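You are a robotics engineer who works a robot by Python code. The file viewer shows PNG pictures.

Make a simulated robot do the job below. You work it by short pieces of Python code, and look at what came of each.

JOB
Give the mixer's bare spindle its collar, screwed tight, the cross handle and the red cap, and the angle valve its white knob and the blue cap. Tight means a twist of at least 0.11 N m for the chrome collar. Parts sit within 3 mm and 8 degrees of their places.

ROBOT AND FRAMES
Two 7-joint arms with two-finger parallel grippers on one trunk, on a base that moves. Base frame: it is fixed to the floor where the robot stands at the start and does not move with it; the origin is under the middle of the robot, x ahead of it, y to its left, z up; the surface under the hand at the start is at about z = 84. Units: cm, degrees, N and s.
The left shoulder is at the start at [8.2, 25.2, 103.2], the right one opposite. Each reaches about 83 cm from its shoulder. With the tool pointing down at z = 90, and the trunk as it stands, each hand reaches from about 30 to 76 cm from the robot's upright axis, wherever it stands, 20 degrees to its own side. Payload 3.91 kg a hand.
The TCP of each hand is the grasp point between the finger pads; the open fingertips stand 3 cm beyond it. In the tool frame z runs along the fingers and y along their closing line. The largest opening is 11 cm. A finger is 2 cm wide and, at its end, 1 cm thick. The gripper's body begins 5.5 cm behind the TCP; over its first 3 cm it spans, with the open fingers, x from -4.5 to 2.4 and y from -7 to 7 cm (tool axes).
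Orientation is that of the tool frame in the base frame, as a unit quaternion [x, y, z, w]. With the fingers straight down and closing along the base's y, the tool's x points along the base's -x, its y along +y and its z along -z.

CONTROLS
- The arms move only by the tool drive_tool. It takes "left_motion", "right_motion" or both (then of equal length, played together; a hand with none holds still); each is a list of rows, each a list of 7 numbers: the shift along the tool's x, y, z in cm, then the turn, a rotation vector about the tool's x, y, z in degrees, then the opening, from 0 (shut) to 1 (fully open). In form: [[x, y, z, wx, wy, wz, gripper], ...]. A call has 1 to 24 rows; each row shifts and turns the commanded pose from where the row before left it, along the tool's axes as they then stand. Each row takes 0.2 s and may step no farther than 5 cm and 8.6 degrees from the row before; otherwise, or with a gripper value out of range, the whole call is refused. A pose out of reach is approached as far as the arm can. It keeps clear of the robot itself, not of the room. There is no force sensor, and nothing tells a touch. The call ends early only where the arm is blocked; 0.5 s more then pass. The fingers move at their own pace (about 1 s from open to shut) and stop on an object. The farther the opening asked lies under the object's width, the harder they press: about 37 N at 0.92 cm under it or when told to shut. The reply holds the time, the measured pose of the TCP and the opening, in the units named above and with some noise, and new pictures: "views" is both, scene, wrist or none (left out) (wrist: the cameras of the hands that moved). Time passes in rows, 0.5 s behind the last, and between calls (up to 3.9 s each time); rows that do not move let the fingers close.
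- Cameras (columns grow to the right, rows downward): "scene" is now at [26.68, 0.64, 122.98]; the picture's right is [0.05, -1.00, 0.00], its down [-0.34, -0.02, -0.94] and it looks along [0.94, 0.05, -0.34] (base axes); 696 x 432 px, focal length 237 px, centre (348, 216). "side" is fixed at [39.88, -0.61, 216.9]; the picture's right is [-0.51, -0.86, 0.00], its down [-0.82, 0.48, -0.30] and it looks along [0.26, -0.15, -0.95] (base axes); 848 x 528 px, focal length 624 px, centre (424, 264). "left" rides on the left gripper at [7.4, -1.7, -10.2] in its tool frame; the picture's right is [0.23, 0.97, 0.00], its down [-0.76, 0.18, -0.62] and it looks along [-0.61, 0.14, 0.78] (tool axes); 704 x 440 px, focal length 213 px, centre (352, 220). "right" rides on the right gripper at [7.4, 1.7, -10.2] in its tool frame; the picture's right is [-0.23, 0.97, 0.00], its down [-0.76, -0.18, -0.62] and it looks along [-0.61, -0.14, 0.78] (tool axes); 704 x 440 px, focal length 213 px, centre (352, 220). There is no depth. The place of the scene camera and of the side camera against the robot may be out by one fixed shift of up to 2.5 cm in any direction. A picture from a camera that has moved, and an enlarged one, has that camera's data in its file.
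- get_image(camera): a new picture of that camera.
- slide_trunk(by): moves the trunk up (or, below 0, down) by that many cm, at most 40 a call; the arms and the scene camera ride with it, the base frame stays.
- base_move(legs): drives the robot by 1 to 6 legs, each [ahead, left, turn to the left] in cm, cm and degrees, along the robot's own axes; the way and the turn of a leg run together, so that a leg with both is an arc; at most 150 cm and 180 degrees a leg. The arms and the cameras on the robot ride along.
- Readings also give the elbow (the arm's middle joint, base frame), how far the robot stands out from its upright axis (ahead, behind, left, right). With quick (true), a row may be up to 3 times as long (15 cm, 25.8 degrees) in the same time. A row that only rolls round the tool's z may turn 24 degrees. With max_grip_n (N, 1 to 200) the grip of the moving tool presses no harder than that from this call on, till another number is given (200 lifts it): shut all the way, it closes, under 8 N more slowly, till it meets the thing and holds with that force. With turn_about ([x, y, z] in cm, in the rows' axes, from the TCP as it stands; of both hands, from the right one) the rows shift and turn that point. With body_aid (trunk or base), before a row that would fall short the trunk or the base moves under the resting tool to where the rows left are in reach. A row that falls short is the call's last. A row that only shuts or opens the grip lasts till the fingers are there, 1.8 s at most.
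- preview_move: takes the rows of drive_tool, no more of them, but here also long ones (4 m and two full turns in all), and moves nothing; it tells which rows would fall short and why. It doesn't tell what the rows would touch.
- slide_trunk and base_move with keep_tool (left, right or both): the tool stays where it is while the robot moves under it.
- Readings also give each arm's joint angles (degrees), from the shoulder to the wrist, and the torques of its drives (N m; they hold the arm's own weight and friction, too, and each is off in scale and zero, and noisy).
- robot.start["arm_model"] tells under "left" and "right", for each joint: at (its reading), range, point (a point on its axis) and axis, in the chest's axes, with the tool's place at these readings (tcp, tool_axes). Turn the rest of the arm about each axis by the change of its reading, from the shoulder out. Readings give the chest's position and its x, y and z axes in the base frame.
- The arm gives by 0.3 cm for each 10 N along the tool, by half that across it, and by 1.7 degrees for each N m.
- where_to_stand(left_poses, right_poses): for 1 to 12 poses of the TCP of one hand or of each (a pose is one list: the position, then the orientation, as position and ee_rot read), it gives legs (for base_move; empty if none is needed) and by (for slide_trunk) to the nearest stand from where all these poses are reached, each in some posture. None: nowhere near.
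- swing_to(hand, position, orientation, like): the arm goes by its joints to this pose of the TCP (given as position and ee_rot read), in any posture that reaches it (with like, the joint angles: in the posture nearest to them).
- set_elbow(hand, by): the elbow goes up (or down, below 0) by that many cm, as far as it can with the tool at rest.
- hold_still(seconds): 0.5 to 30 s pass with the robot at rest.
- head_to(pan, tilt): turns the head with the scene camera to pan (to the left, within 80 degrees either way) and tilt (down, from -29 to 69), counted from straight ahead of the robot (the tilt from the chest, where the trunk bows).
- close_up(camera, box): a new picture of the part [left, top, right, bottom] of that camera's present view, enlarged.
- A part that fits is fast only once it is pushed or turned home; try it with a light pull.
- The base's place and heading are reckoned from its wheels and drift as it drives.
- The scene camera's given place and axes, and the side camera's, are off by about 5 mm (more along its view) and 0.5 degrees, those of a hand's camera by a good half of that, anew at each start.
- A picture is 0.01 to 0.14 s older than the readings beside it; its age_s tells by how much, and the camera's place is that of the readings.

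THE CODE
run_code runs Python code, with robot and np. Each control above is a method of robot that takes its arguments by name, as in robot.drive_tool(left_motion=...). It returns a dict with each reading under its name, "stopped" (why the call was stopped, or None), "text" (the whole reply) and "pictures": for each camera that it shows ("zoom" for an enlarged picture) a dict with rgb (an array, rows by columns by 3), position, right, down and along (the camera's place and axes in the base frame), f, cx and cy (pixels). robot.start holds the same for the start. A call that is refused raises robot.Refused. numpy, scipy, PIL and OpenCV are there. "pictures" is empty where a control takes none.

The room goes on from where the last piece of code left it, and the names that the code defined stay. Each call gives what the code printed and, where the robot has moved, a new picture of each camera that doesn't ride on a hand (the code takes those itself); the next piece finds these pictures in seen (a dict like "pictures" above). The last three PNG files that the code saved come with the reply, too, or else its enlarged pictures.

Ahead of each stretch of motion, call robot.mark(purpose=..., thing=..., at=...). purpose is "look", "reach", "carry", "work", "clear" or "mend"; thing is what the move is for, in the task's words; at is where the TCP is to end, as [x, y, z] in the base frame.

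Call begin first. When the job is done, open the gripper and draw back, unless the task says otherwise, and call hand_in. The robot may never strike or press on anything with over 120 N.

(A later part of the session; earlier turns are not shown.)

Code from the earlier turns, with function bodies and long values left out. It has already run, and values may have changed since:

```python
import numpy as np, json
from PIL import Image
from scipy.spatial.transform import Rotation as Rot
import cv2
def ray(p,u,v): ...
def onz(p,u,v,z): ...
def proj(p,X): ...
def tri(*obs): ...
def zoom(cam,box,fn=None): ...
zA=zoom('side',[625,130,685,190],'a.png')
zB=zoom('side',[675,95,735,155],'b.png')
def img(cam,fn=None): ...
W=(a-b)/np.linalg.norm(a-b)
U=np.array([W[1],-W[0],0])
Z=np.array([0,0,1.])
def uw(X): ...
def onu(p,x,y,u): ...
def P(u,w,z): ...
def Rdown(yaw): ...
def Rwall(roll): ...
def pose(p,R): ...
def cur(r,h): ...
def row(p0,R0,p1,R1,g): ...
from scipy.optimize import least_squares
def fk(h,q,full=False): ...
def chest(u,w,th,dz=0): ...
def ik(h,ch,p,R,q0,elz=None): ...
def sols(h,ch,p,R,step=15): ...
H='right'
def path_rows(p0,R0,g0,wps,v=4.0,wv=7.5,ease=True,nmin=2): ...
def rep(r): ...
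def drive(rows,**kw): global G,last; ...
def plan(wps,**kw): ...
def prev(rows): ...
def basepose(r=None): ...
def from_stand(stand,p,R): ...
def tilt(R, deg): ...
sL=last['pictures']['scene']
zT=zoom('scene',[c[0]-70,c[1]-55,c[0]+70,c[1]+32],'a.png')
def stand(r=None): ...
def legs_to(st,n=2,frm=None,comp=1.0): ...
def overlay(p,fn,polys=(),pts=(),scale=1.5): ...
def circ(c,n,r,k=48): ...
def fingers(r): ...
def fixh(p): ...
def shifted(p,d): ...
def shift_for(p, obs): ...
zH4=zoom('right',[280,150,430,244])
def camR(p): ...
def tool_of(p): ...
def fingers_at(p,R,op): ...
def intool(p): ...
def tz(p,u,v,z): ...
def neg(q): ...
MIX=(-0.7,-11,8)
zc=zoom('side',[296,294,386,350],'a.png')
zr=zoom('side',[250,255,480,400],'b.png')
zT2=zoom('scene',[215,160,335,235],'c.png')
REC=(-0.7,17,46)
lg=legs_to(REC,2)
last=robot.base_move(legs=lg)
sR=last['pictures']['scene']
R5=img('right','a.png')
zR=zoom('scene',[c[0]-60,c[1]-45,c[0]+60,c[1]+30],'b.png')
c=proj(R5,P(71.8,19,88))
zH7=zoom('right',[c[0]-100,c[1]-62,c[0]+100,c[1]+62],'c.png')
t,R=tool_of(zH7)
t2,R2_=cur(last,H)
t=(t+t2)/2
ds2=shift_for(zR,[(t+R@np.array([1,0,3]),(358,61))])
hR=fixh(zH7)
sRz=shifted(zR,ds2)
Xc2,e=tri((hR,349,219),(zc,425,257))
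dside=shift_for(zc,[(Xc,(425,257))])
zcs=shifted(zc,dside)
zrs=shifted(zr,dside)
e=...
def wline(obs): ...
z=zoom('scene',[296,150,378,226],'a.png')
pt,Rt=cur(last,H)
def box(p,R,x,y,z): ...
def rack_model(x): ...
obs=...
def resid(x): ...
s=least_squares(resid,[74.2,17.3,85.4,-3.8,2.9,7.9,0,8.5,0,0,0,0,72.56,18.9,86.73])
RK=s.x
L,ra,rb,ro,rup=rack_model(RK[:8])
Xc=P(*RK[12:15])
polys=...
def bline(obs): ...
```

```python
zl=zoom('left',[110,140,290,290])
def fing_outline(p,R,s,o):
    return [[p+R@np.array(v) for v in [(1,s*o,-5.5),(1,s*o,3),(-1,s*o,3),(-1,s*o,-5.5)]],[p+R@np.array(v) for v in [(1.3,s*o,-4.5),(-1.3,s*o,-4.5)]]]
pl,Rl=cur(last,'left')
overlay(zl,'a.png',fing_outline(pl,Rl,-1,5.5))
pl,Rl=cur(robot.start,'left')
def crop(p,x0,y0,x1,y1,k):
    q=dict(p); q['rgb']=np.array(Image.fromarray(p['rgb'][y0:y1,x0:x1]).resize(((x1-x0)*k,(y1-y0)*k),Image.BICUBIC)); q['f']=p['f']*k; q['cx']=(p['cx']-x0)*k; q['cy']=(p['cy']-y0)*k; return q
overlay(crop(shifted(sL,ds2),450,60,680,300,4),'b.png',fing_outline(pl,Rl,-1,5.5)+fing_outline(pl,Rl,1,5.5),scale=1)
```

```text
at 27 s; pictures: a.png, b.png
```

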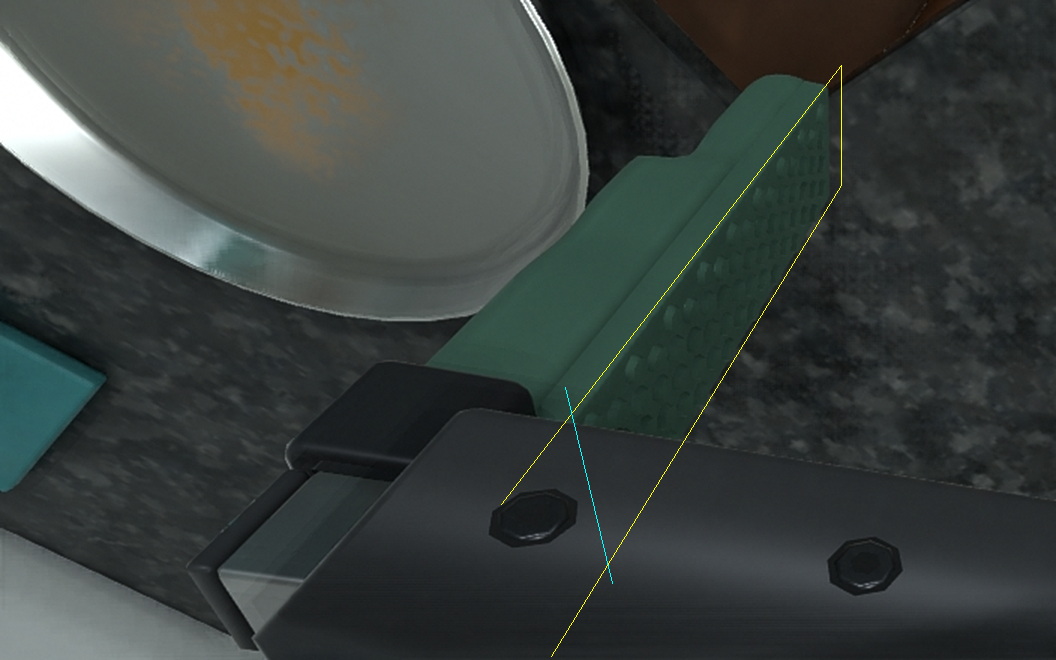

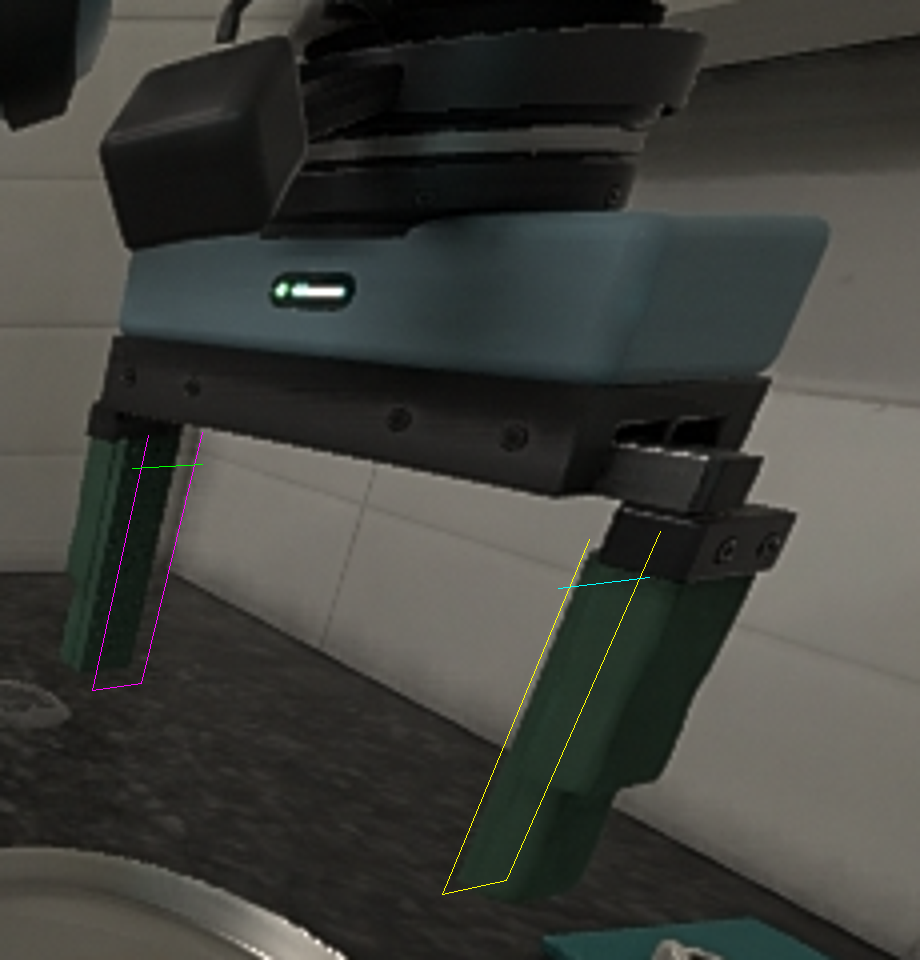

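```python
lean=np.radians(5.0)
zt=-Z*np.cos(lean)+ra*np.sin(lean); Rk=np.array([np.cross(rb,zt),rb,zt]).T
def slot_tcp(h,da=0,db=0): # fingertips at height h over the wires
    tip=ro+ra*(-1.60+da-np.tan(lean)*h)+rb*(1.535+db)+Z*h
    return tip-3*zt
ph=slot_tcp(9.2)
rows=plan([(ph,Rk,0.39)],v=2.5,wv=5)
prev(rows+[[0,0,4.5,0,0,0,0.39]]*2)
robot.mark(purpose='mend',thing='chrome collar',at=slot_tcp(0.3).tolist())
drive(rows)
print(uw(ph))
zH8=zoom('right',[270,105,450,245])
overlay(intool(zH8),'a.png',fingers_at(np.zeros(3),np.eye(3),last['right_opening'])+[[np.array([x,-2.65,z]) for z in (3,12)] for x in (-1,1)])
overlay(fixh(zH8),'b.png',polys)
```

```text
8 rows: every row is in reach
t 28.4 stop None | uwz [71.68 19.03 97.48] open 4.34 | q [ 136.   71.  -83.   87.  -92.  106. -115.] elbow [ 54.   -5.4 106.6] | tq [11.81, -2.4, 7.6, 0.1, -0.12, 0.12, -0.02] | base [3.58, 16.96, 32.2]
   ["right joints allow a turn about the tool's z of: [280.0, -50.0]"]
[71.93 18.93 97.48]
at 28 s; pictures: scene, side, a.png, b.png
```

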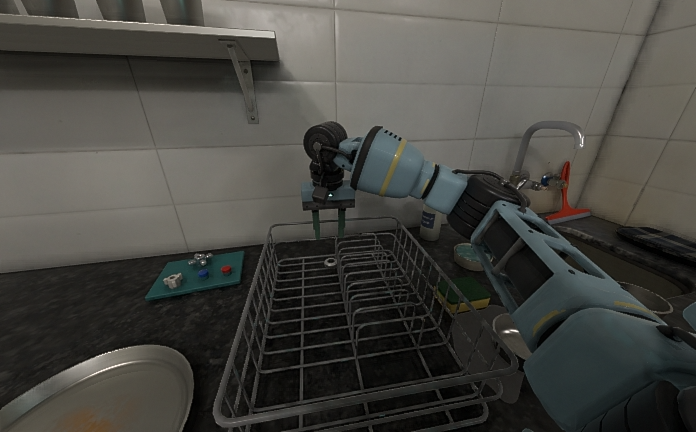

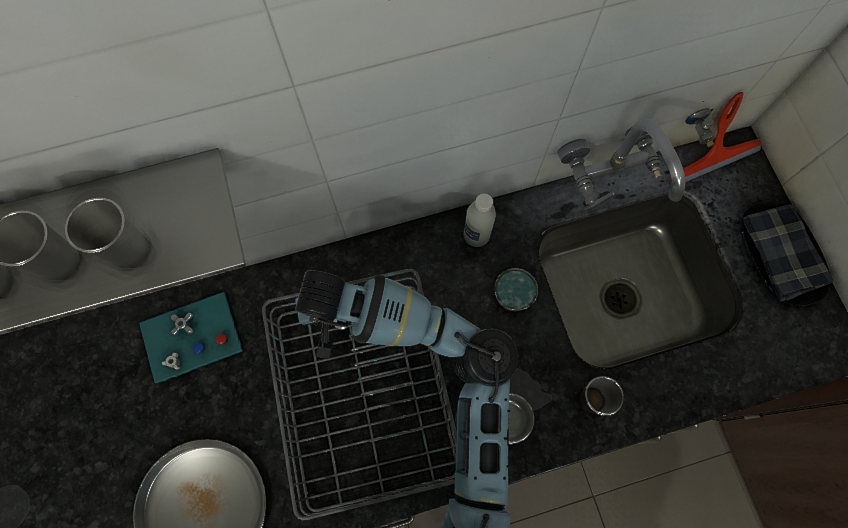

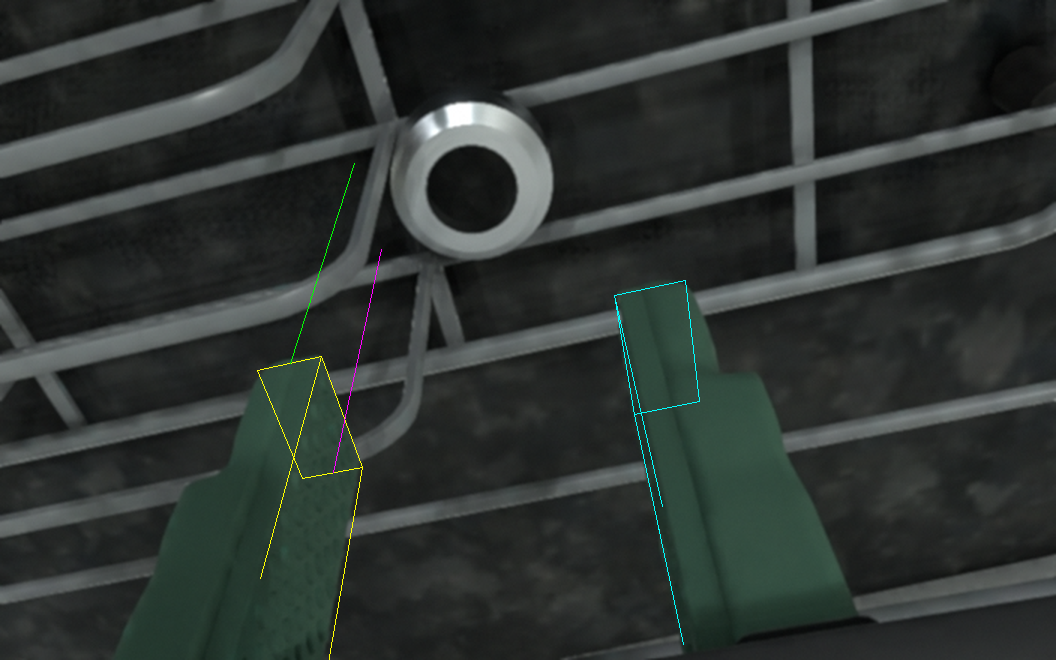

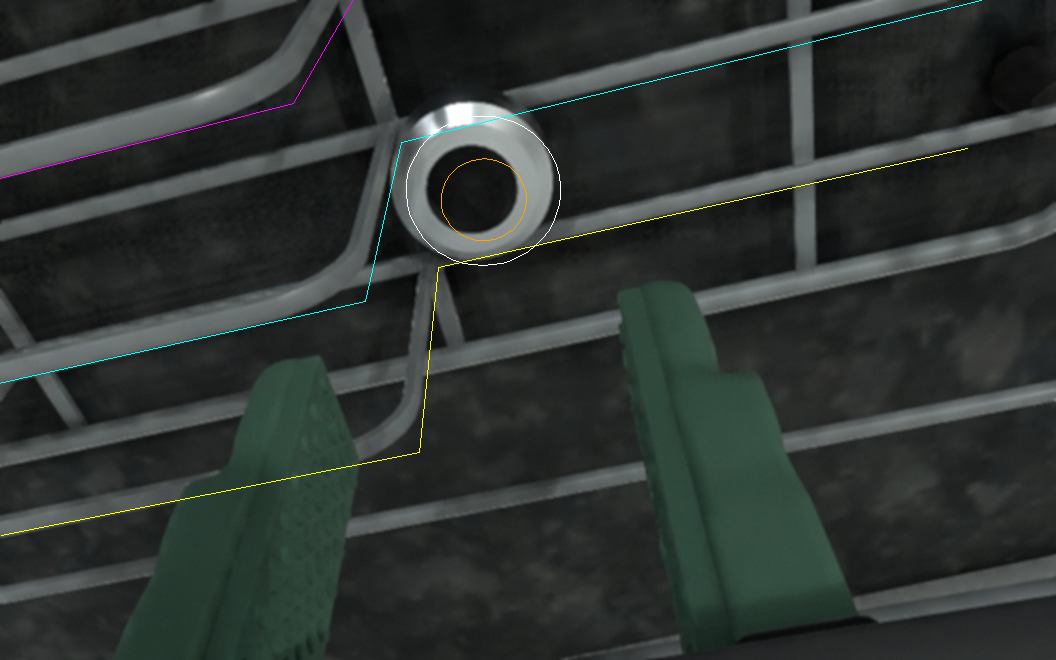

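```python
o8=[(('wire',0),[(950,133),(700,196),(560,229),(200,309+12)]),(('wire',1),[(900,4),(650,65),(300,149),(100,204)]),(('top',0),[(100,508),(20,523)]),(('top',1),[(200,322),(50,355)]),(('top',2),[(150,119),(20,156)]),
    (('up',1),[(378,160),(362,230)]),(('up',0),[(424,300),(416,380)]),(('long',1),[(801,60),(805,230)]),(('long',0),[(360,40),(380,100),(452,320)])]
o8[0]=(('wire',0),[(950,133),(700,196),(560,229)])
def res8(x):
    q=shifted(fixh(zH8),x[:3]); dR=Rot.from_rotvec(x[3:6],degrees=True).as_matrix()
    for k in ('right','down','along'): q[k]=dR@np.array(q[k])
    e=[]
    for k,uvs in o8:
        for uv in uvs:
            o,d=ray(q,uv[0]/1.5,uv[1]/1.5); n=np.cross(d,L[k][1]); e.append((L[k][0]-o)@n/np.linalg.norm(n))
    o,d=ray(q,472/1.5,188/1.5); e+=list(np.cross(Xc-o,d))
    return np.r_[e,0.1*x[:3],0.2*x[3:6]]
s=least_squares(res8,np.zeros(6)); print(uw(s.x[:3]),s.x[3:],s.fun.round(2))
t,R=tool_of(zH8); dR=Rot.from_rotvec(s.x[3:6],degrees=True).as_matrix(); cam=np.array(zH8['position'])
t_true=cam+s.x[:3]+dR@(t-cam); R_true=dR@R
def rk(X): d=X-ro; return np.array([d@ra,d@rb,d[2]])
print('tips in rack frame',rk(t_true+3*R_true[:,2]),'axis',R_true[:,2]@ra,R_true[:,2]@rb,'want',rk(ph+3*zt))
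for k in (('top',0),('top',1),('wire',0),('wire',1)): print(k,R_true.T@(L[k][0]-t_true))
print('collar',R_true.T@(Xc-t_true))
zR2=zoom('scene',[290,195,380,275],'a.png')
```

```text
[ 0.3   0.17 -0.1 ] [ 0.   -0.18 -0.28] [ 0.07 -0.04 -0.05 -0.05 -0.01  0.07 -0.01 -0.03 -0.01  0.01  0.04 -0.01 -0.05 -0.07 -0.02  0.01  0.04 -0.01 -0.   -0.04 -0.01  0.1   0.    0.03
 -0.01  0.03  0.01 -0.01  0.   -0.04 -0.06]
tips in rack frame [-2.35  1.69  9.11] axis 0.09157659346557138 0.0012169869350018249 want [-2.4   1.54  9.2 ]
('top', 0) [-1.49 -1.68  4.26]
('top', 1) [ 1.53 -1.7   3.98]
('wire', 0) [-1.53 -1.69 12.29]
('wire', 1) [ 1.5  -1.71 12.01]
collar [ 0.29 -0.17 10.77]
at 28 s; pictures: a.png
```

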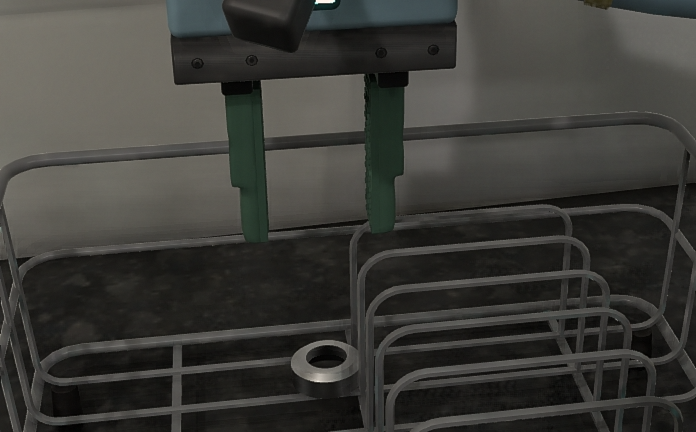

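```python
g=0.39
drive([[0.02,-0.05,0.6,0,0,0,g],[0.02,-0.05,1.2,0,0,0,g],[0,-0.03,1.6,0,0,0,g],[0,0,1.6,0,0,0,g],[0,0,1.2,0,0,0,g],[0,0,0.6,0,0,0,g]])
zH9=zoom('right',[270,125,450,265])
overlay(intool(zH9),'a.png',fingers_at(np.zeros(3),np.eye(3),last['right_opening'])+[circ([0.25,-0.04,3.97],Z,0.92)]+[[np.array([x,y,z]) for y in (-1.57,-8)] for x,z in ((-1.55,5.49),(1.46,5.21))])
zR3=zoom('scene',[300,215,370,275],'b.png')
```

```text
t 30.1 stop None | uwz [72.13 18.89 90.62] open 4.34 | q [ 128.   74.  -85.   89.  -94.   97. -115.] elbow [ 54.   -6.9 104.8] | tq [11.34, -0.67, 7.55, -0.14, -0.03, 0.06, -0.11] | base [3.58, 16.97, 32.2]
   ["right joints allow a turn about the tool's z of: [280.0, -50.0]"]
at 30 s; pictures: scene, side, a.png, b.png
```

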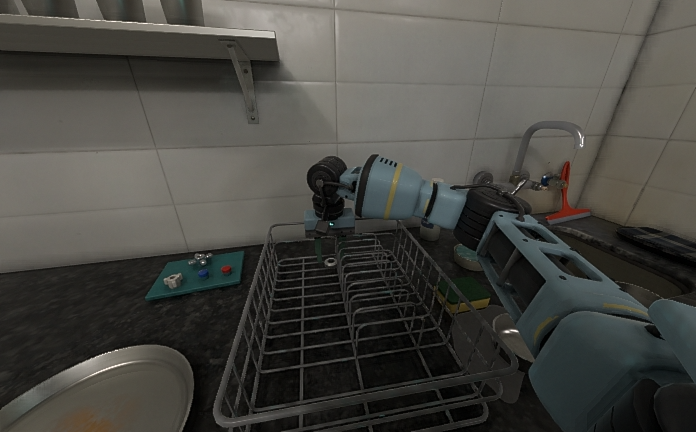

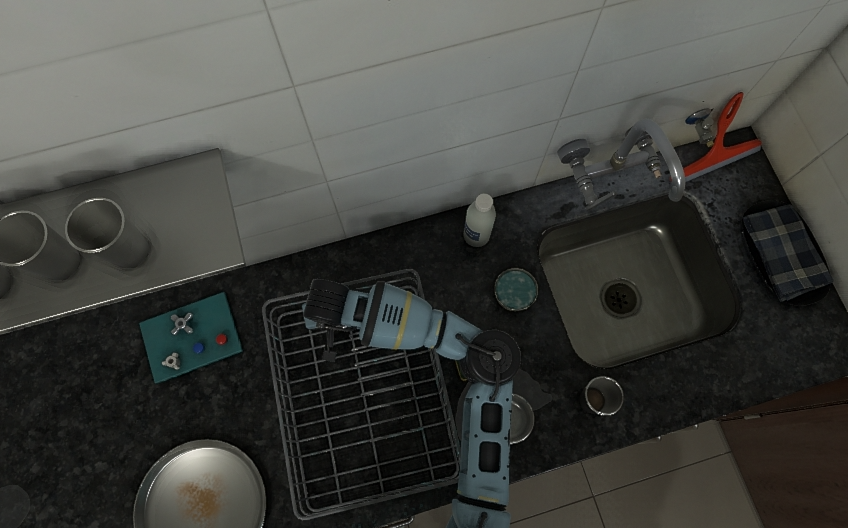

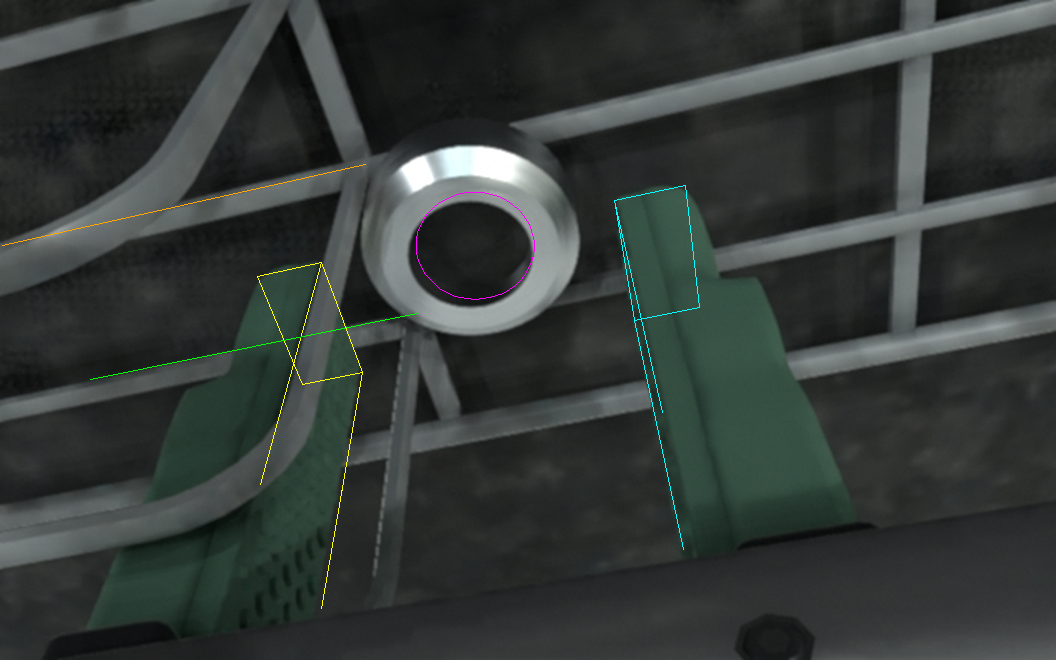

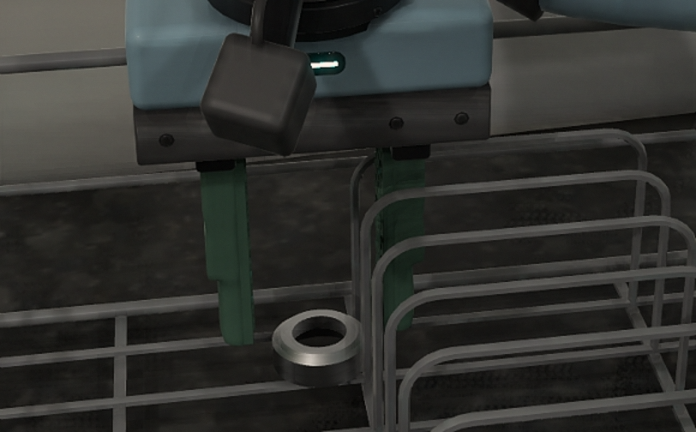

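```python
drive([[0,-0.03,0.7,0,0,0,g],[0,-0.03,0.7,0,0,0,g],[0,0,0.5,0,0,0,g]])
zH10=zoom('right',[280,150,430,244])
overlay(intool(zH10),'a.png',fingers_at(np.zeros(3),np.eye(3),last['right_opening'])+[circ([0.25,0,2.0],Z,0.92)])
zR4=zoom('scene',[305,225,365,275],'b.png')
z=zoom('side',[250,255,480,400]); print(np.abs(z['rgb'][300:,:150].astype(int)-zr['rgb'][300:,:150]).mean())
```

```text
t 30.9 stop None | uwz [72.3  18.77 89.41] open 4.36 | q [ 127.   74.  -85.   89.  -94.   96. -116.] elbow [ 53.7  -6.6 104.2] | tq [5.92, -0.98, 3.6, -0.82, 0.11, -0.13, 0.01] | base [3.57, 16.97, 32.2]
   ["right joints allow a turn about the tool's z of: [280.0, -50.0]"]
8.136169590643275
at 31 s; pictures: scene, side, a.png, b.png
```

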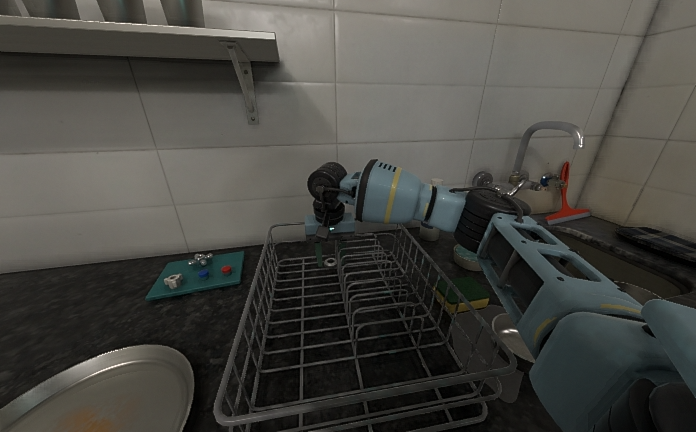

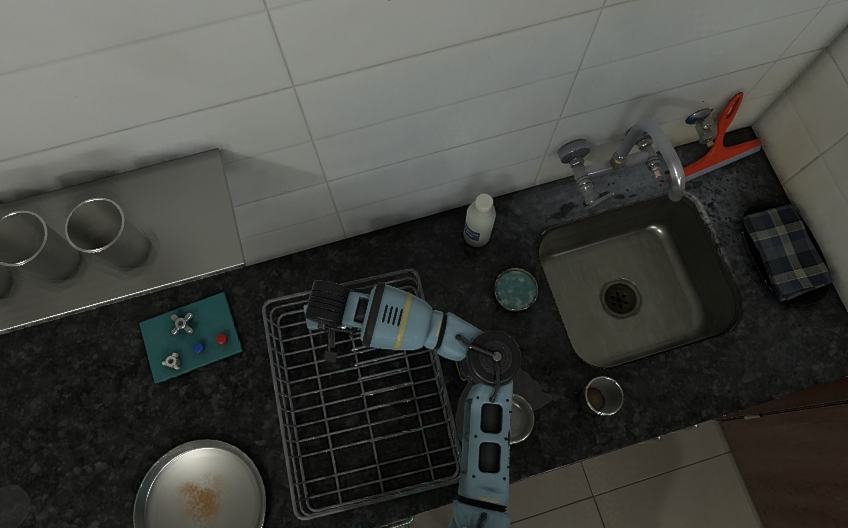

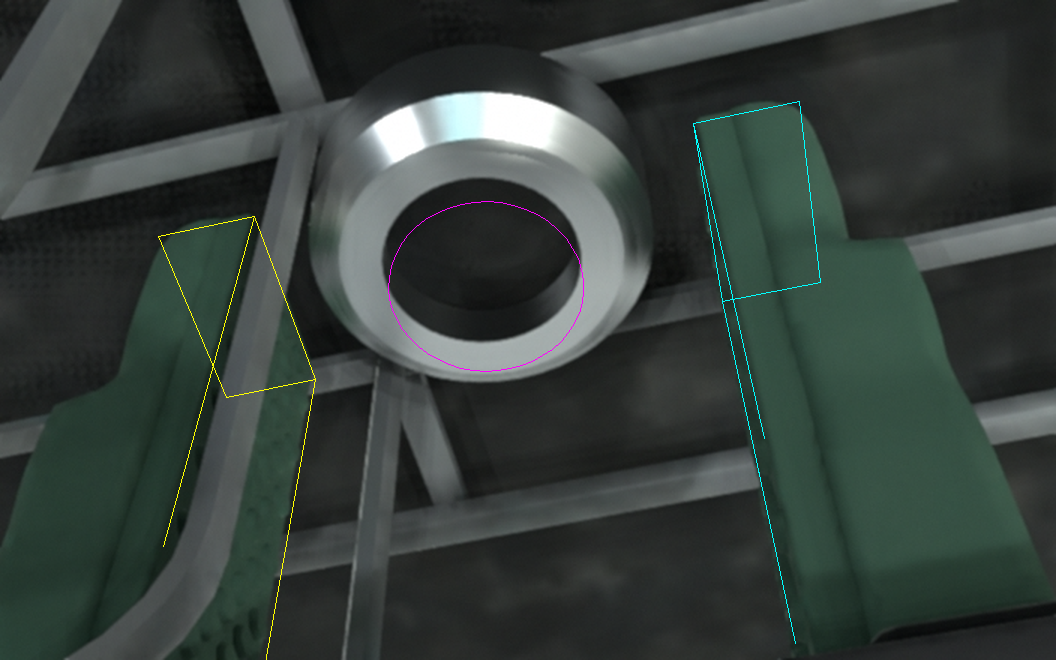

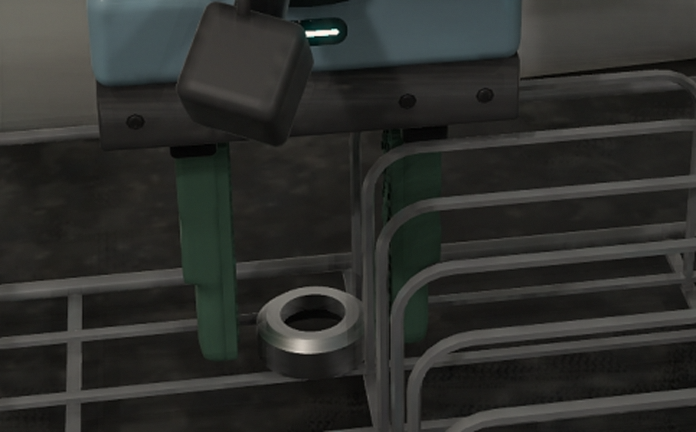

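```python
def fit_circle(p,pts,r,n0=(0,0,1),free_tilt=False,c0=(0,0,2)):
    q=intool(p)
    def f(x):
        n=np.array([x[3],x[4],1.]) if free_tilt else np.array(n0,float); n/=np.linalg.norm(n); e=[]
        for uv in pts:
            o,d=ray(q,*uv); X=o+d*((x[:3]-o)@n)/(d@n); e.append(np.linalg.norm(X-x[:3])-r)
        return e
    s=least_squares(f,list(c0)+([0,0] if free_tilt else [])); return s.x,np.abs(s.fun).max()
def edge_pts(p,c,ax,rng=8,n=36,sign=1,angs=None):
    """strongest radial edge near an ellipse (centre c, half-axes ax); sign +1: darker inside"""
    g=cv2.GaussianBlur(p['rgb'].astype(np.float32).mean(2),(0,0),1.0); out=[]
    from scipy.ndimage import map_coordinates
    for t in (np.linspace(0,2*np.pi,n,endpoint=False) if angs is None else np.radians(angs)):
        e=np.array([ax[0]*np.cos(t),ax[1]*np.sin(t)]); L_=np.linalg.norm(e); s=np.arange(-rng,rng,0.25)
        xy=np.array(c)[None]+e[None]/L_*(L_+s)[:,None]
        v=map_coordinates(g,[xy[:,1]-0.5,xy[:,0]-0.5],order=1); dv=np.gradient(v)*sign if sign else np.abs(np.gradient(v))
        out.append(xy[np.argmax(dv)])
    return out
e1=edge_pts(zH4,(494/1.5,305/1.5),(63,54),rng=5); e2=edge_pts(zH10,(482/1.5,259/1.5),(66,54),rng=5); e3=edge_pts(zH9,(471/1.5,254/1.5),(41,35),rng=4); e4=edge_pts(zH8,(472/1.5,188/1.5),(30,29),rng=4)
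for r in (0.9,0.92,0.94):
    print(r,fit_circle(zH4,e1,r),fit_circle(zH8,e4,r,n0=(0.09,0,1),c0=(0,0,10)),fit_circle(zH9,e3,r,n0=(0.09,0,1)),fit_circle(zH10,e2,r,n0=(0.09,0,1)))
print(fit_circle(zH4,e1,0.92,free_tilt=True),fit_circle(zH10,e2,0.92,free_tilt=True))
```

```text
0.9 (array([0.1 , 0.04, 1.88]), np.float64(0.009036479782010609)) (array([ 0.64, -0.08,  9.67]), np.float64(0.020897632277858347)) (array([ 0.64, -0.01,  2.95]), np.float64(0.012949673530038286)) (array([0.69, 0.07, 1.72]), np.float64(0.009963492950150976))
0.92 (array([-0.06, -0.  ,  2.15]), np.float64(0.009237290182359748)) (array([ 0.49, -0.13, 10.11]), np.float64(0.02136202415621058)) (array([ 0.49, -0.05,  3.24]), np.float64(0.013237444839750978)) (array([0.54, 0.03, 1.99]), np.float64(0.010184903906061304))
0.94 (array([-0.22, -0.04,  2.42]), np.float64(0.009438101068352078)) (array([ 0.34, -0.17, 10.56]), np.float64(0.021826416170846907)) (array([  6.4 ,   1.7 , -10.16]), np.float64(5.917488721252084e-14)) (array([ 0.39, -0.01,  2.25]), np.float64(0.010406315000293875))
(array([-0.05,  0.  ,  2.13,  0.  ,  0.01]), np.float64(0.0074658263985400986)) (array([0.56, 0.03, 1.95, 0.1 , 0.  ]), np.float64(0.007445954101516494))
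at 31 s; pictures: none, as the robot has not moved
```

```python
print('wire1',tz(zH10,280/1.5,133/1.5,3.05),tz(zH10,600/1.5,62/1.5,3.05),'wire0',tz(zH10,330/1.5,372/1.5,3.3),tz(zH10,660/1.5,303/1.5,3.3))
drive([[0.12,0,-0.65,0,0,0,g],[0,0,0,0,0,0,0]],max_grip_n=14)
zH11=zoom('right',[280,150,430,244],'a.png')
```

```text
wire1 [ 1.76 -1.67  3.05] [1.77 1.43 3.05] wire0 [-1.12 -2.09  3.3 ] [-1.06  1.55  3.3 ]
t 32.6 stop None | uwz [72.38 18.86 89.43] open 3.25 | q [ 127.   74.  -85.   89.  -94.   96. -115.] elbow [ 53.7  -6.6 104.2] | tq [10.68, -0.06, 6.69, 0.09, 0.12, 0.19, -0.03] | base [3.58, 16.96, 32.2]
   ["right joints allow a turn about the tool's z of: [280.0, -50.0]"]
at 33 s; pictures: scene, side, a.png
```

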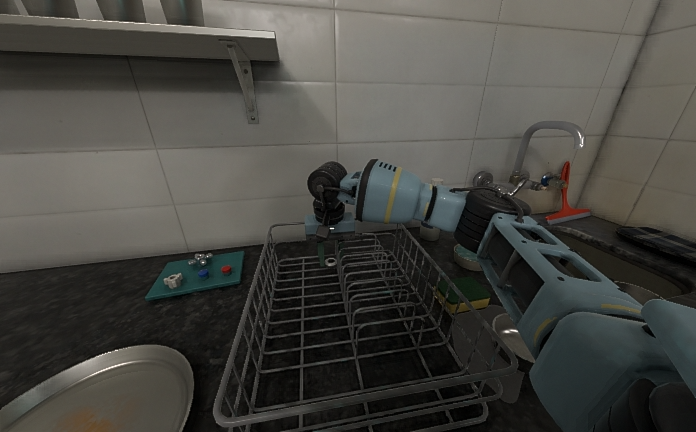

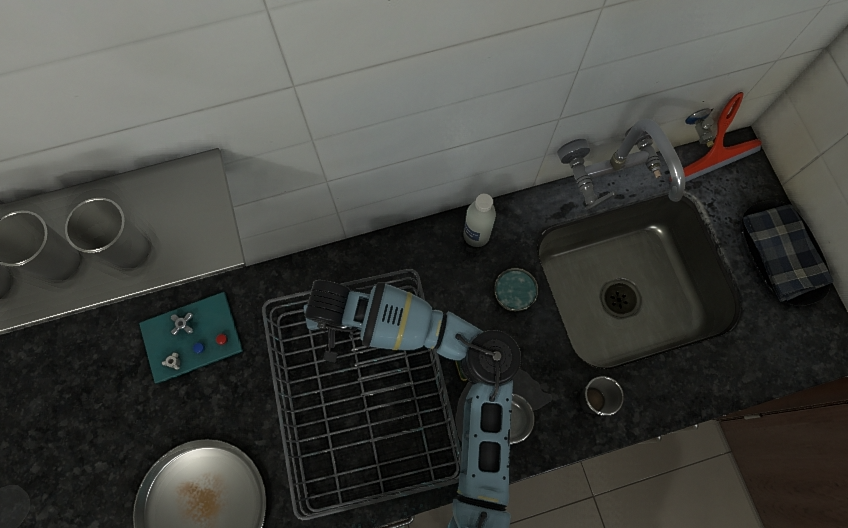

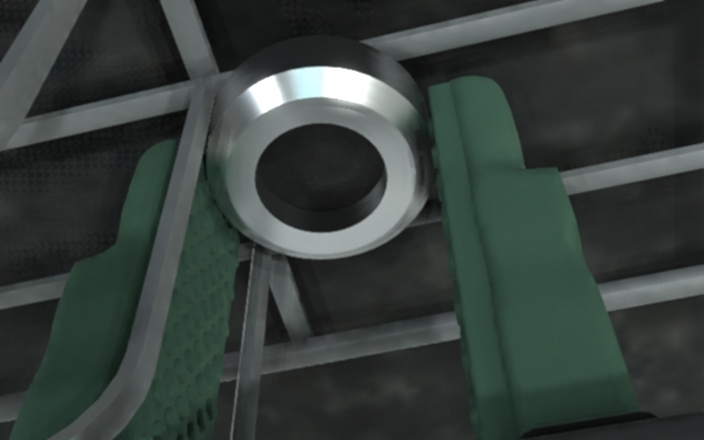

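```python
pt,Rt=cur(last,H)
def rel(ds,g,R=None):
    R=cur(last,H)[1] if R is None else R
    return [[float(v) for v in R.T@np.array(d)]+[0,0,0,g] for d in ds]
drive(rel([Z*0.25+rb*0.3-ra*0.1,rb*0.8-ra*0.05,rb*1.2,rb*1.2-ra*0.4,rb*0.6-ra*0.7,rb*0.2-ra*0.5-Z*0.25],0))
zH12=zoom('right',[280,150,430,244],'a.png')
e=edge_pts(zH12,(321,178),(66,54),rng=7); print(fit_circle(zH12,e,0.912,free_tilt=True))
```

```text
t 34.3 stop None | uwz [70.86 23.13 89.41] open 3.25 | q [ 128.   68.  -86.   89.  -93.   95. -110.] elbow [ 54.7  -3.7 104.4] | tq [11.59, -0.21, 7.29, -0.4, 0.09, 0.04, -0.07] | base [3.58, 16.96, 32.2]
   ["right joints allow a turn about the tool's z of: [280.0, -60.0]"]
(array([0.56, 0.03, 1.81, 0.09, 0.  ]), np.float64(0.006345819700351085))
at 34 s; pictures: scene, side, a.png
```

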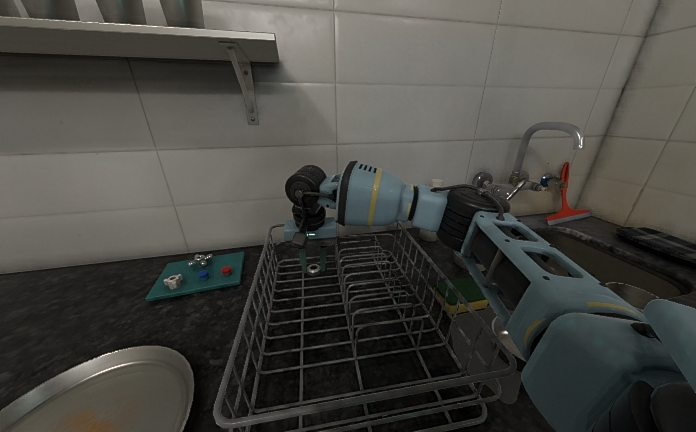

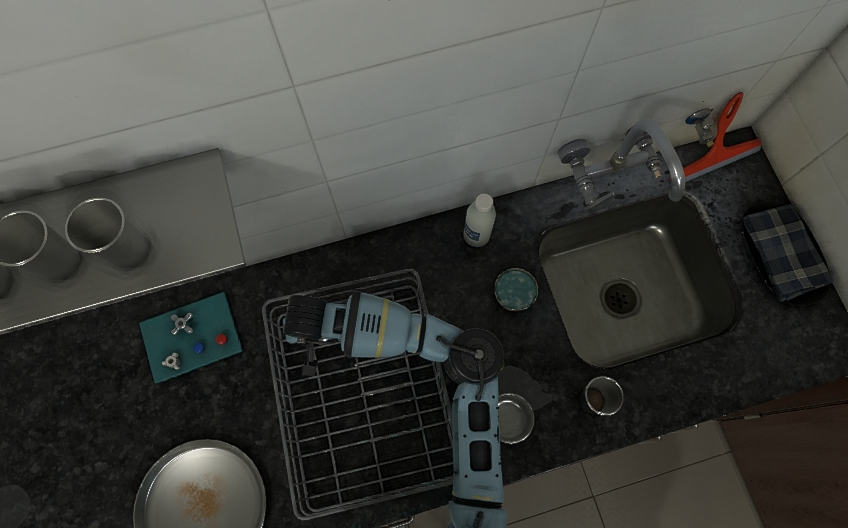

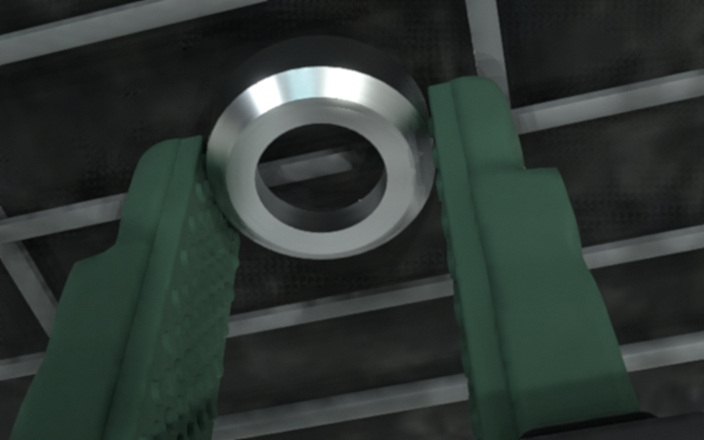

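```python
drive([[0,0,0,0,0,0,0.37],[0.2,0.0,-0.12,0,2.6,0,0.37],[0.19,0.0,0.13,0,2.6,0,0.37]])
zH13=zoom('right',[280,150,430,244],'a.png')
e=edge_pts(zH13,(330,205),(65,55),rng=12); print(fit_circle(zH13,e,0.912,free_tilt=True))
```

```text
t 35.4 stop None | uwz [70.42 23.14 89.38] open 4.03 | q [ 127.   68.  -86.   86.  -89.   97. -112.] elbow [ 54.9  -3.4 104.3] | tq [12.05, -1.51, 6.88, 0.07, 0.45, 0.33, -0.09] | base [3.58, 16.97, 32.2]
   ["right joints allow a turn about the tool's z of: [280.0, -60.0]"]
(array([ 0.07,  0.09,  1.81,  0.01, -0.  ]), np.float64(0.008556543381988302))
at 35 s; pictures: scene, side, a.png
```

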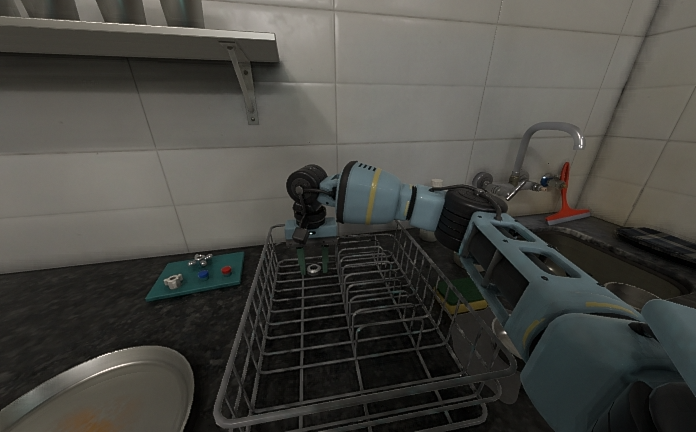

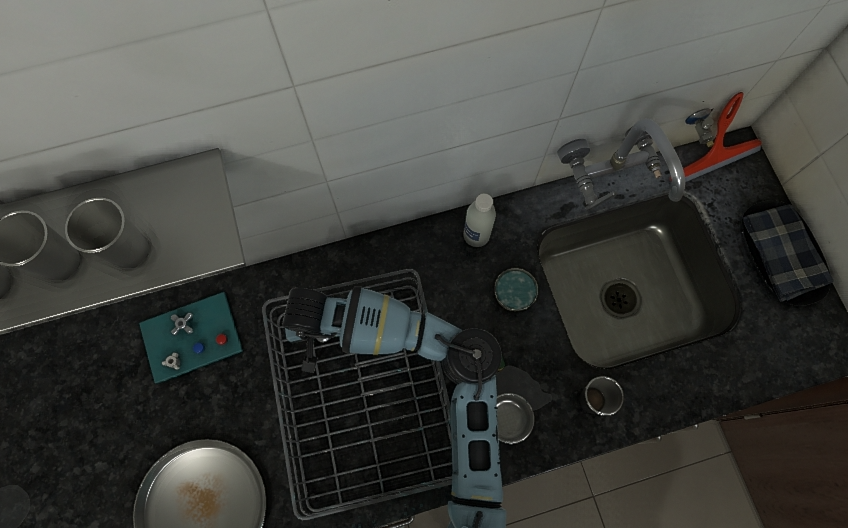

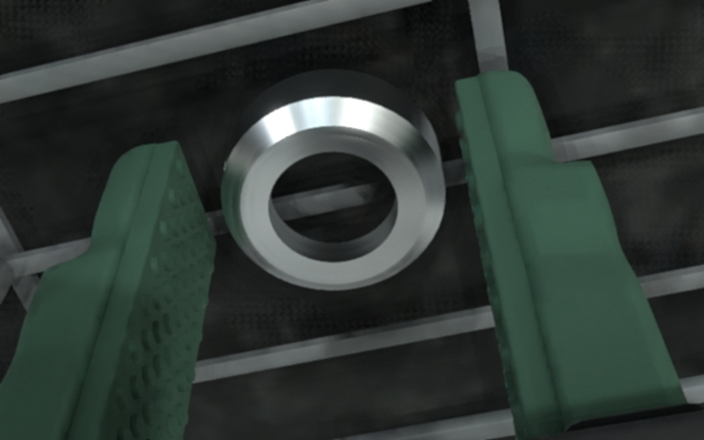

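```python
def collar_now(fn=None,c=(330,205),rng=12):
    z=zoom('right',[280,150,430,244],fn); e=edge_pts(z,c,(65,55),rng=rng); x,er=fit_circle(z,e,0.912,free_tilt=True); print('collar',x.round(3).tolist(),round(er,3)); return x
drive([[0.05,0.05,0,0,0,0,0.37],[0,0,0,0,0,0,0]],max_grip_n=200)
collar_now()
drive([[0,0,-0.4,0,0,0,0],[0,0,-0.8,0,0,0,0],[0,0,-0.8,0,0,0,0]])
collar_now('a.png')
```

```text
t 36.0 stop None | uwz [70.27 23.32 89.29] open 3.22 | q [ 127.   68.  -86.   86.  -89.   97. -112.] elbow [ 55.   -3.  104.7] | tq [12.11, -0.21, 6.96, -0.38, 0.22, 0.42, -0.03] | base [3.57, 16.97, 32.2]
   ["right joints allow a turn about the tool's z of: [280.0, -60.0]"]
collar [-0.172, 0.025, 2.095, -0.339, -0.255] 0.189
t 37.1 stop None | uwz [70.39 23.2  91.45] open 3.22 | q [ 129.   67.  -85.   85.  -89.  100. -112.] elbow [ 55.1  -2.9 105.2] | tq [14.06, -0.99, 7.78, -0.24, 0.02, 0.24, -0.06] | base [3.58, 16.96, 32.2]
   ["right joints allow a turn about the tool's z of: [280.0, -60.0]"]
collar [-0.17, 0.024, 2.094, -0.342, -0.261] 0.187
at 37 s; pictures: scene, side, a.png
```

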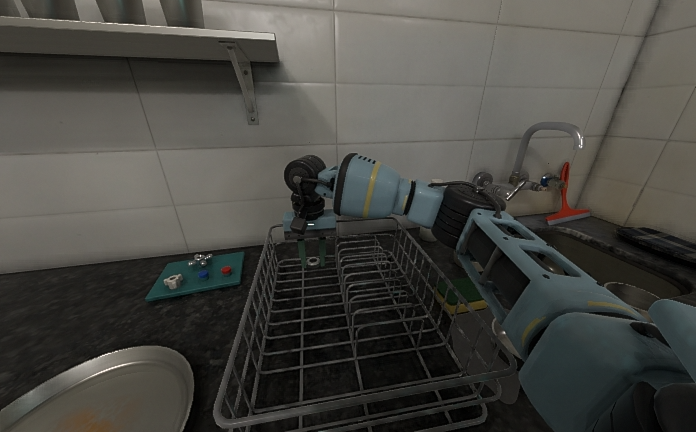

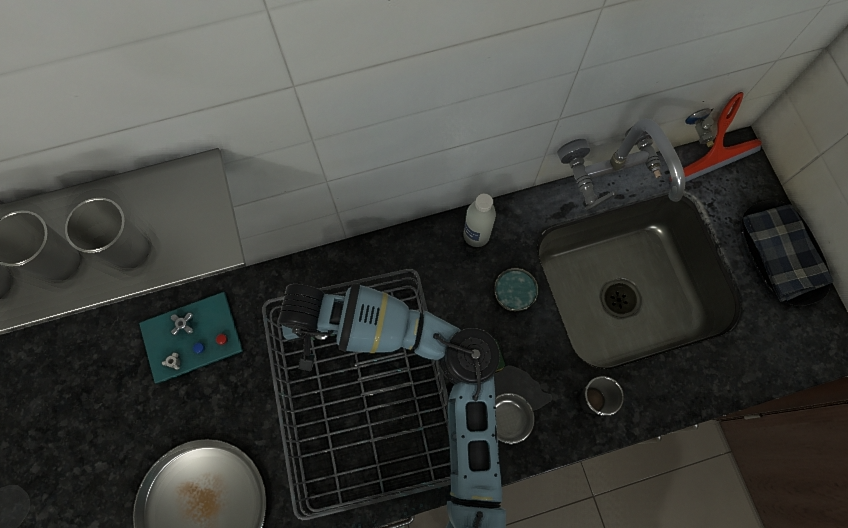

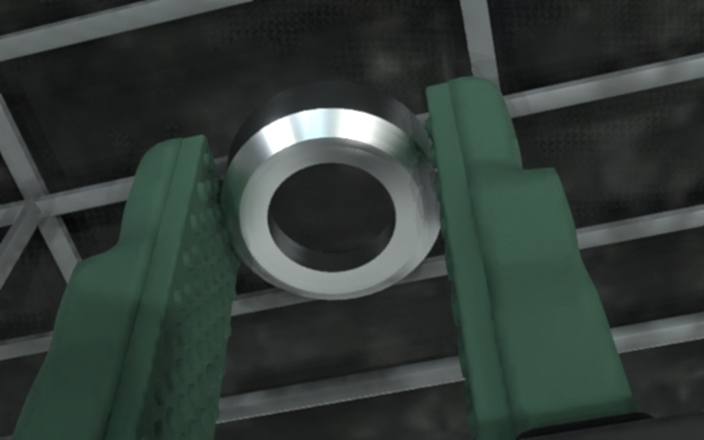

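```python
def collar_now(fn=None,c=(332,217),rng=8):
    z=zoom('right',[280,150,430,244],fn); e=edge_pts(z,c,(65,55),rng=rng); x,er=fit_circle(z,e,0.912,free_tilt=True); print('collar',x.round(3).tolist(),round(er,3)); return x
collar_now()
def chest_now(r=None):
    r=r or last; return np.array(r['chest position']),np.array(r['chest axes']).T
def fkw(ch,q):
    p,R,pts,_=fk('right',q,True); return ch[1]@p+ch[0],ch[1]@R,ch[1]@pts[3]+ch[0],ch[1]@pts[5]+ch[0]
chM=chest(*MIX); chN=chest_now()
def yawed(R,deg): return Rot.from_euler('z',deg,degrees=True).as_matrix()@R
pt,Rt=cur(last,H)
plift=P(66,20,104.5); Rlift=tilt(Rt,18)
ql,e,el=ik('right',chN,plift,Rlift,np.array(last['right_joint angles']),elz=108); print('lift',ql.round(),e,el)
for pc_,yw in ((P(64,-37,107),0),(P(65,-38,107),10),(P(63,-38,107),-10)):
    Rc_=yawed(Rwall(90),yw)
    q,e,el=ik('right',chM,pc_,Rc_,np.array([135,65,-100,110,-30,-35,-150.]),elz=107)
    p,R,E,Wr=fkw(chN,q)
    print(uw(pc_),yw,q.round(),round(e,2),el,'| here',uw(p),uw(E),uw(R[:,0]))
    for s_ in np.linspace(0,1,6): 
        p,R,E,Wr=fkw(chN,ql+(q-ql)*s_); print('     ',uw(p+3*R[:,2]).round(1),uw(E).round(1),uw(Wr).round(1))
```

```text
collar [-0.084, 0.032, 1.807, 0.002, 0.001] 0.007
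lift [ 141.   72.  -77.  104.  -96.  114. -103.] 2.1924691883078603e-05 [ 53.66  -6.3  108.  ]
[ 64. -37. 107.] 0 [ 159.   68. -123.  127.    6.  -63. -172.] 0.02 [ 28.22 -62.69 110.24] | here [ 65.49  36.97 107.39] [ 53.52  -5.42 110.54] [-0.62  0.78  0.  ]
      [ 66.9  20.  101.6] [ 53.7  -6.3 108. ] [ 60.2  20.1 122.6]
      [ 59.   33.9 101. ] [ 53.7  -6.  108.5] [ 58.4  22.4 119.7]
      [ 51.1  42.8 106.6] [ 53.7  -5.7 109. ] [ 56.4  24.  116.7]
      [ 51.   46.8 113.6] [ 53.7  -5.5 109.5] [ 54.5  25.  113.5]
      [ 59.   46.  114.7] [ 53.6  -5.4 110. ] [ 52.6  25.4 110.4]
      [ 67.8  38.8 107.4] [ 53.5  -5.4 110.5] [ 50.6  25.1 107.3]
[ 65. -38. 107.] 10 [ 164.   73. -129.  123.    3.  -44. -172.] 0.01 [ 25.77 -64.21 109.45] | here [ 66.9   36.81 107.39] [ 52.55  -8.14 109.74] [-0.75  0.66  0.  ]
      [ 66.9  20.  101.6] [ 53.7  -6.3 108. ] [ 60.2  20.1 122.6]
      [ 60.1  32.  100.4] [ 53.5  -6.5 108.5] [ 59.1  21.6 119.8]
      [ 53.1  40.3 104.4] [ 53.3  -6.8 108.9] [ 57.9  22.7 116.7]
      [ 52.6  44.5 110.7] [ 53.1  -7.2 109.2] [ 56.8  23.1 113.6]
      [ 59.6  44.6 112.9] [ 52.8  -7.6 109.5] [ 55.6  23.1 110.4]
      [ 68.9  39.1 107.4] [ 52.6  -8.1 109.7] [ 54.3  22.6 107.3]
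[ 63. -38. 107.] -10 [ 156.   65. -120.  129.    8.  -77. -172.] 0.02 [ 29.69 -61.64 110.6 ] | here [ 65.33  35.57 107.38] [ 54.02  -3.69 110.9 ] [-0.48  0.88  0.  ]
      [ 66.9  20.  101.6] [ 53.7  -6.3 108. ] [ 60.2  20.1 122.6]
      [ 58.4  35.3 101.6] [ 53.8  -5.6 108.5] [ 58.   22.8 119.7]
      [ 50.1  44.4 108.4] [ 54.  -5. 109.] [ 55.7  24.8 116.7]
      [ 50.9  47.8 116. ] [ 54.   -4.5 109.6] [ 53.3  26.1 113.5]
      [ 59.9  45.9 115.9] [ 54.1  -4.1 110.2] [ 50.9  26.6 110.4]
      [ 68.   37.  107.4] [ 54.   -3.7 110.9] [ 48.6  26.5 107.3]
at 37 s; pictures: 122_zoom.png
```

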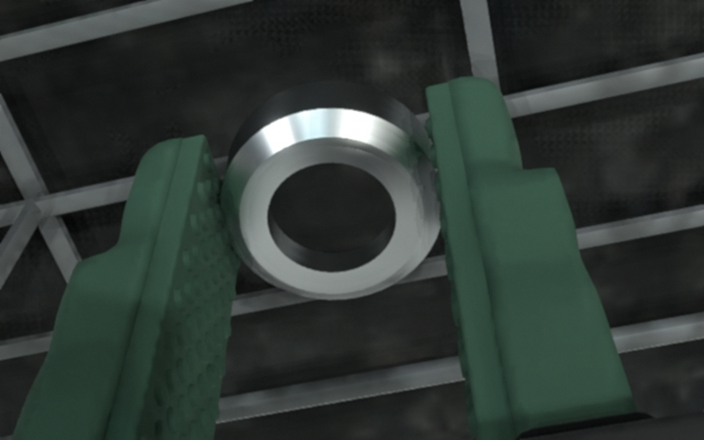

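```python
for pc_,yw in ((P(68,-33,107),30),(P(68,-35,107),25),(P(70,-34,107),22)):
    Rc_=yawed(Rwall(80),yw)
    q,e,el=ik('right',chM,pc_,Rc_,np.array([145,65,-100,100,-40,-20,-130.]),elz=111)
    p,R,E,Wr=fkw(chN,q)
    print(uw(pc_),yw,q.round(),round(e,2),el,'| here',uw(p),uw(E),uw(R[:,0]))
    for s_ in np.linspace(0,1,6): 
        p,R,E,Wr=fkw(chN,ql+(q-ql)*s_); print('     ',uw(p+3*R[:,2]).round(1),uw(E).round(1),uw(Wr).round(1))
```

```text
[ 68. -33. 107.] 30 [ 162.   67. -130.  111.  -16.  -18. -161.] 0.0 [ 28.32 -62.42 111.01] | here [ 66.13  42.59 107.41] [ 53.43  -5.15 111.31] [-0.92  0.36 -0.17]
      [ 66.9  20.  101.6] [ 53.7  -6.3 108. ] [ 60.2  20.1 122.6]
      [62.2 30.5 99.5] [ 53.7  -5.9 108.6] [ 60.   22.2 119.7]
      [ 56.9  38.8 100.8] [ 53.8  -5.5 109.2] [ 59.7  23.8 116.7]
      [ 55.2  44.4 104.6] [ 53.7  -5.3 109.9] [ 59.5  24.8 113.6]
      [ 59.1  47.  107.7] [ 53.6  -5.2 110.6] [ 59.3  25.2 110.5]
      [ 67.2  45.4 107.4] [ 53.4  -5.1 111.3] [ 59.2  24.9 107.4]
[ 68. -35. 107.] 25 [ 165.   68. -132.  113.  -10.  -23. -167.] 0.0 [ 27.52 -62.9  111.01] | here [ 67.37  41.03 107.41] [ 53.1   -6.03 111.3 ] [-0.88  0.44 -0.17]
      [ 66.9  20.  101.6] [ 53.7  -6.3 108. ] [ 60.2  20.1 122.6]
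      [61.7 30.7 99.6] [ 53.7  -6.  108.6] [ 59.9  22.1 119.7]
      [ 56.2  39.  101.4] [ 53.6  -5.8 109.3] [ 59.6  23.5 116.7]
      [ 54.9  44.4 105.7] [ 53.5  -5.8 110. ] [ 59.3  24.3 113.6]
      [ 59.8  46.4 108.8] [ 53.3  -5.8 110.6] [ 59.1  24.5 110.5]
      [ 68.7  43.7 107.4] [ 53.1  -6.  111.3] [ 58.9  24.  107.4]
[ 70. -34. 107.] 22 [ 158.   65. -126.  110.   -6.  -27. -171.] 0.0 [ 29.63 -61.57 111.01] | here [ 68.31  43.06 107.41] [ 53.92  -3.67 111.31] [-0.86  0.48 -0.17]
      [ 66.9  20.  101.6] [ 53.7  -6.3 108. ] [ 60.2  20.1 122.6]
      [61.4 31.5 99.7] [ 53.8  -5.6 108.6] [ 60.   22.5 119.7]
      [ 55.7  40.4 102.1] [ 54.   -5.  109.2] [ 59.7  24.4 116.7]
      [ 54.8  46.1 106.8] [ 54.   -4.4 109.8] [ 59.4  25.7 113.6]
      [ 60.4  48.4 109.6] [ 54.   -4.  110.5] [ 59.2  26.4 110.4]
      [ 69.8  45.7 107.4] [ 53.9  -3.7 111.3] [ 59.   26.5 107.4]
at 37 s; pictures: none, as the robot has not moved
```

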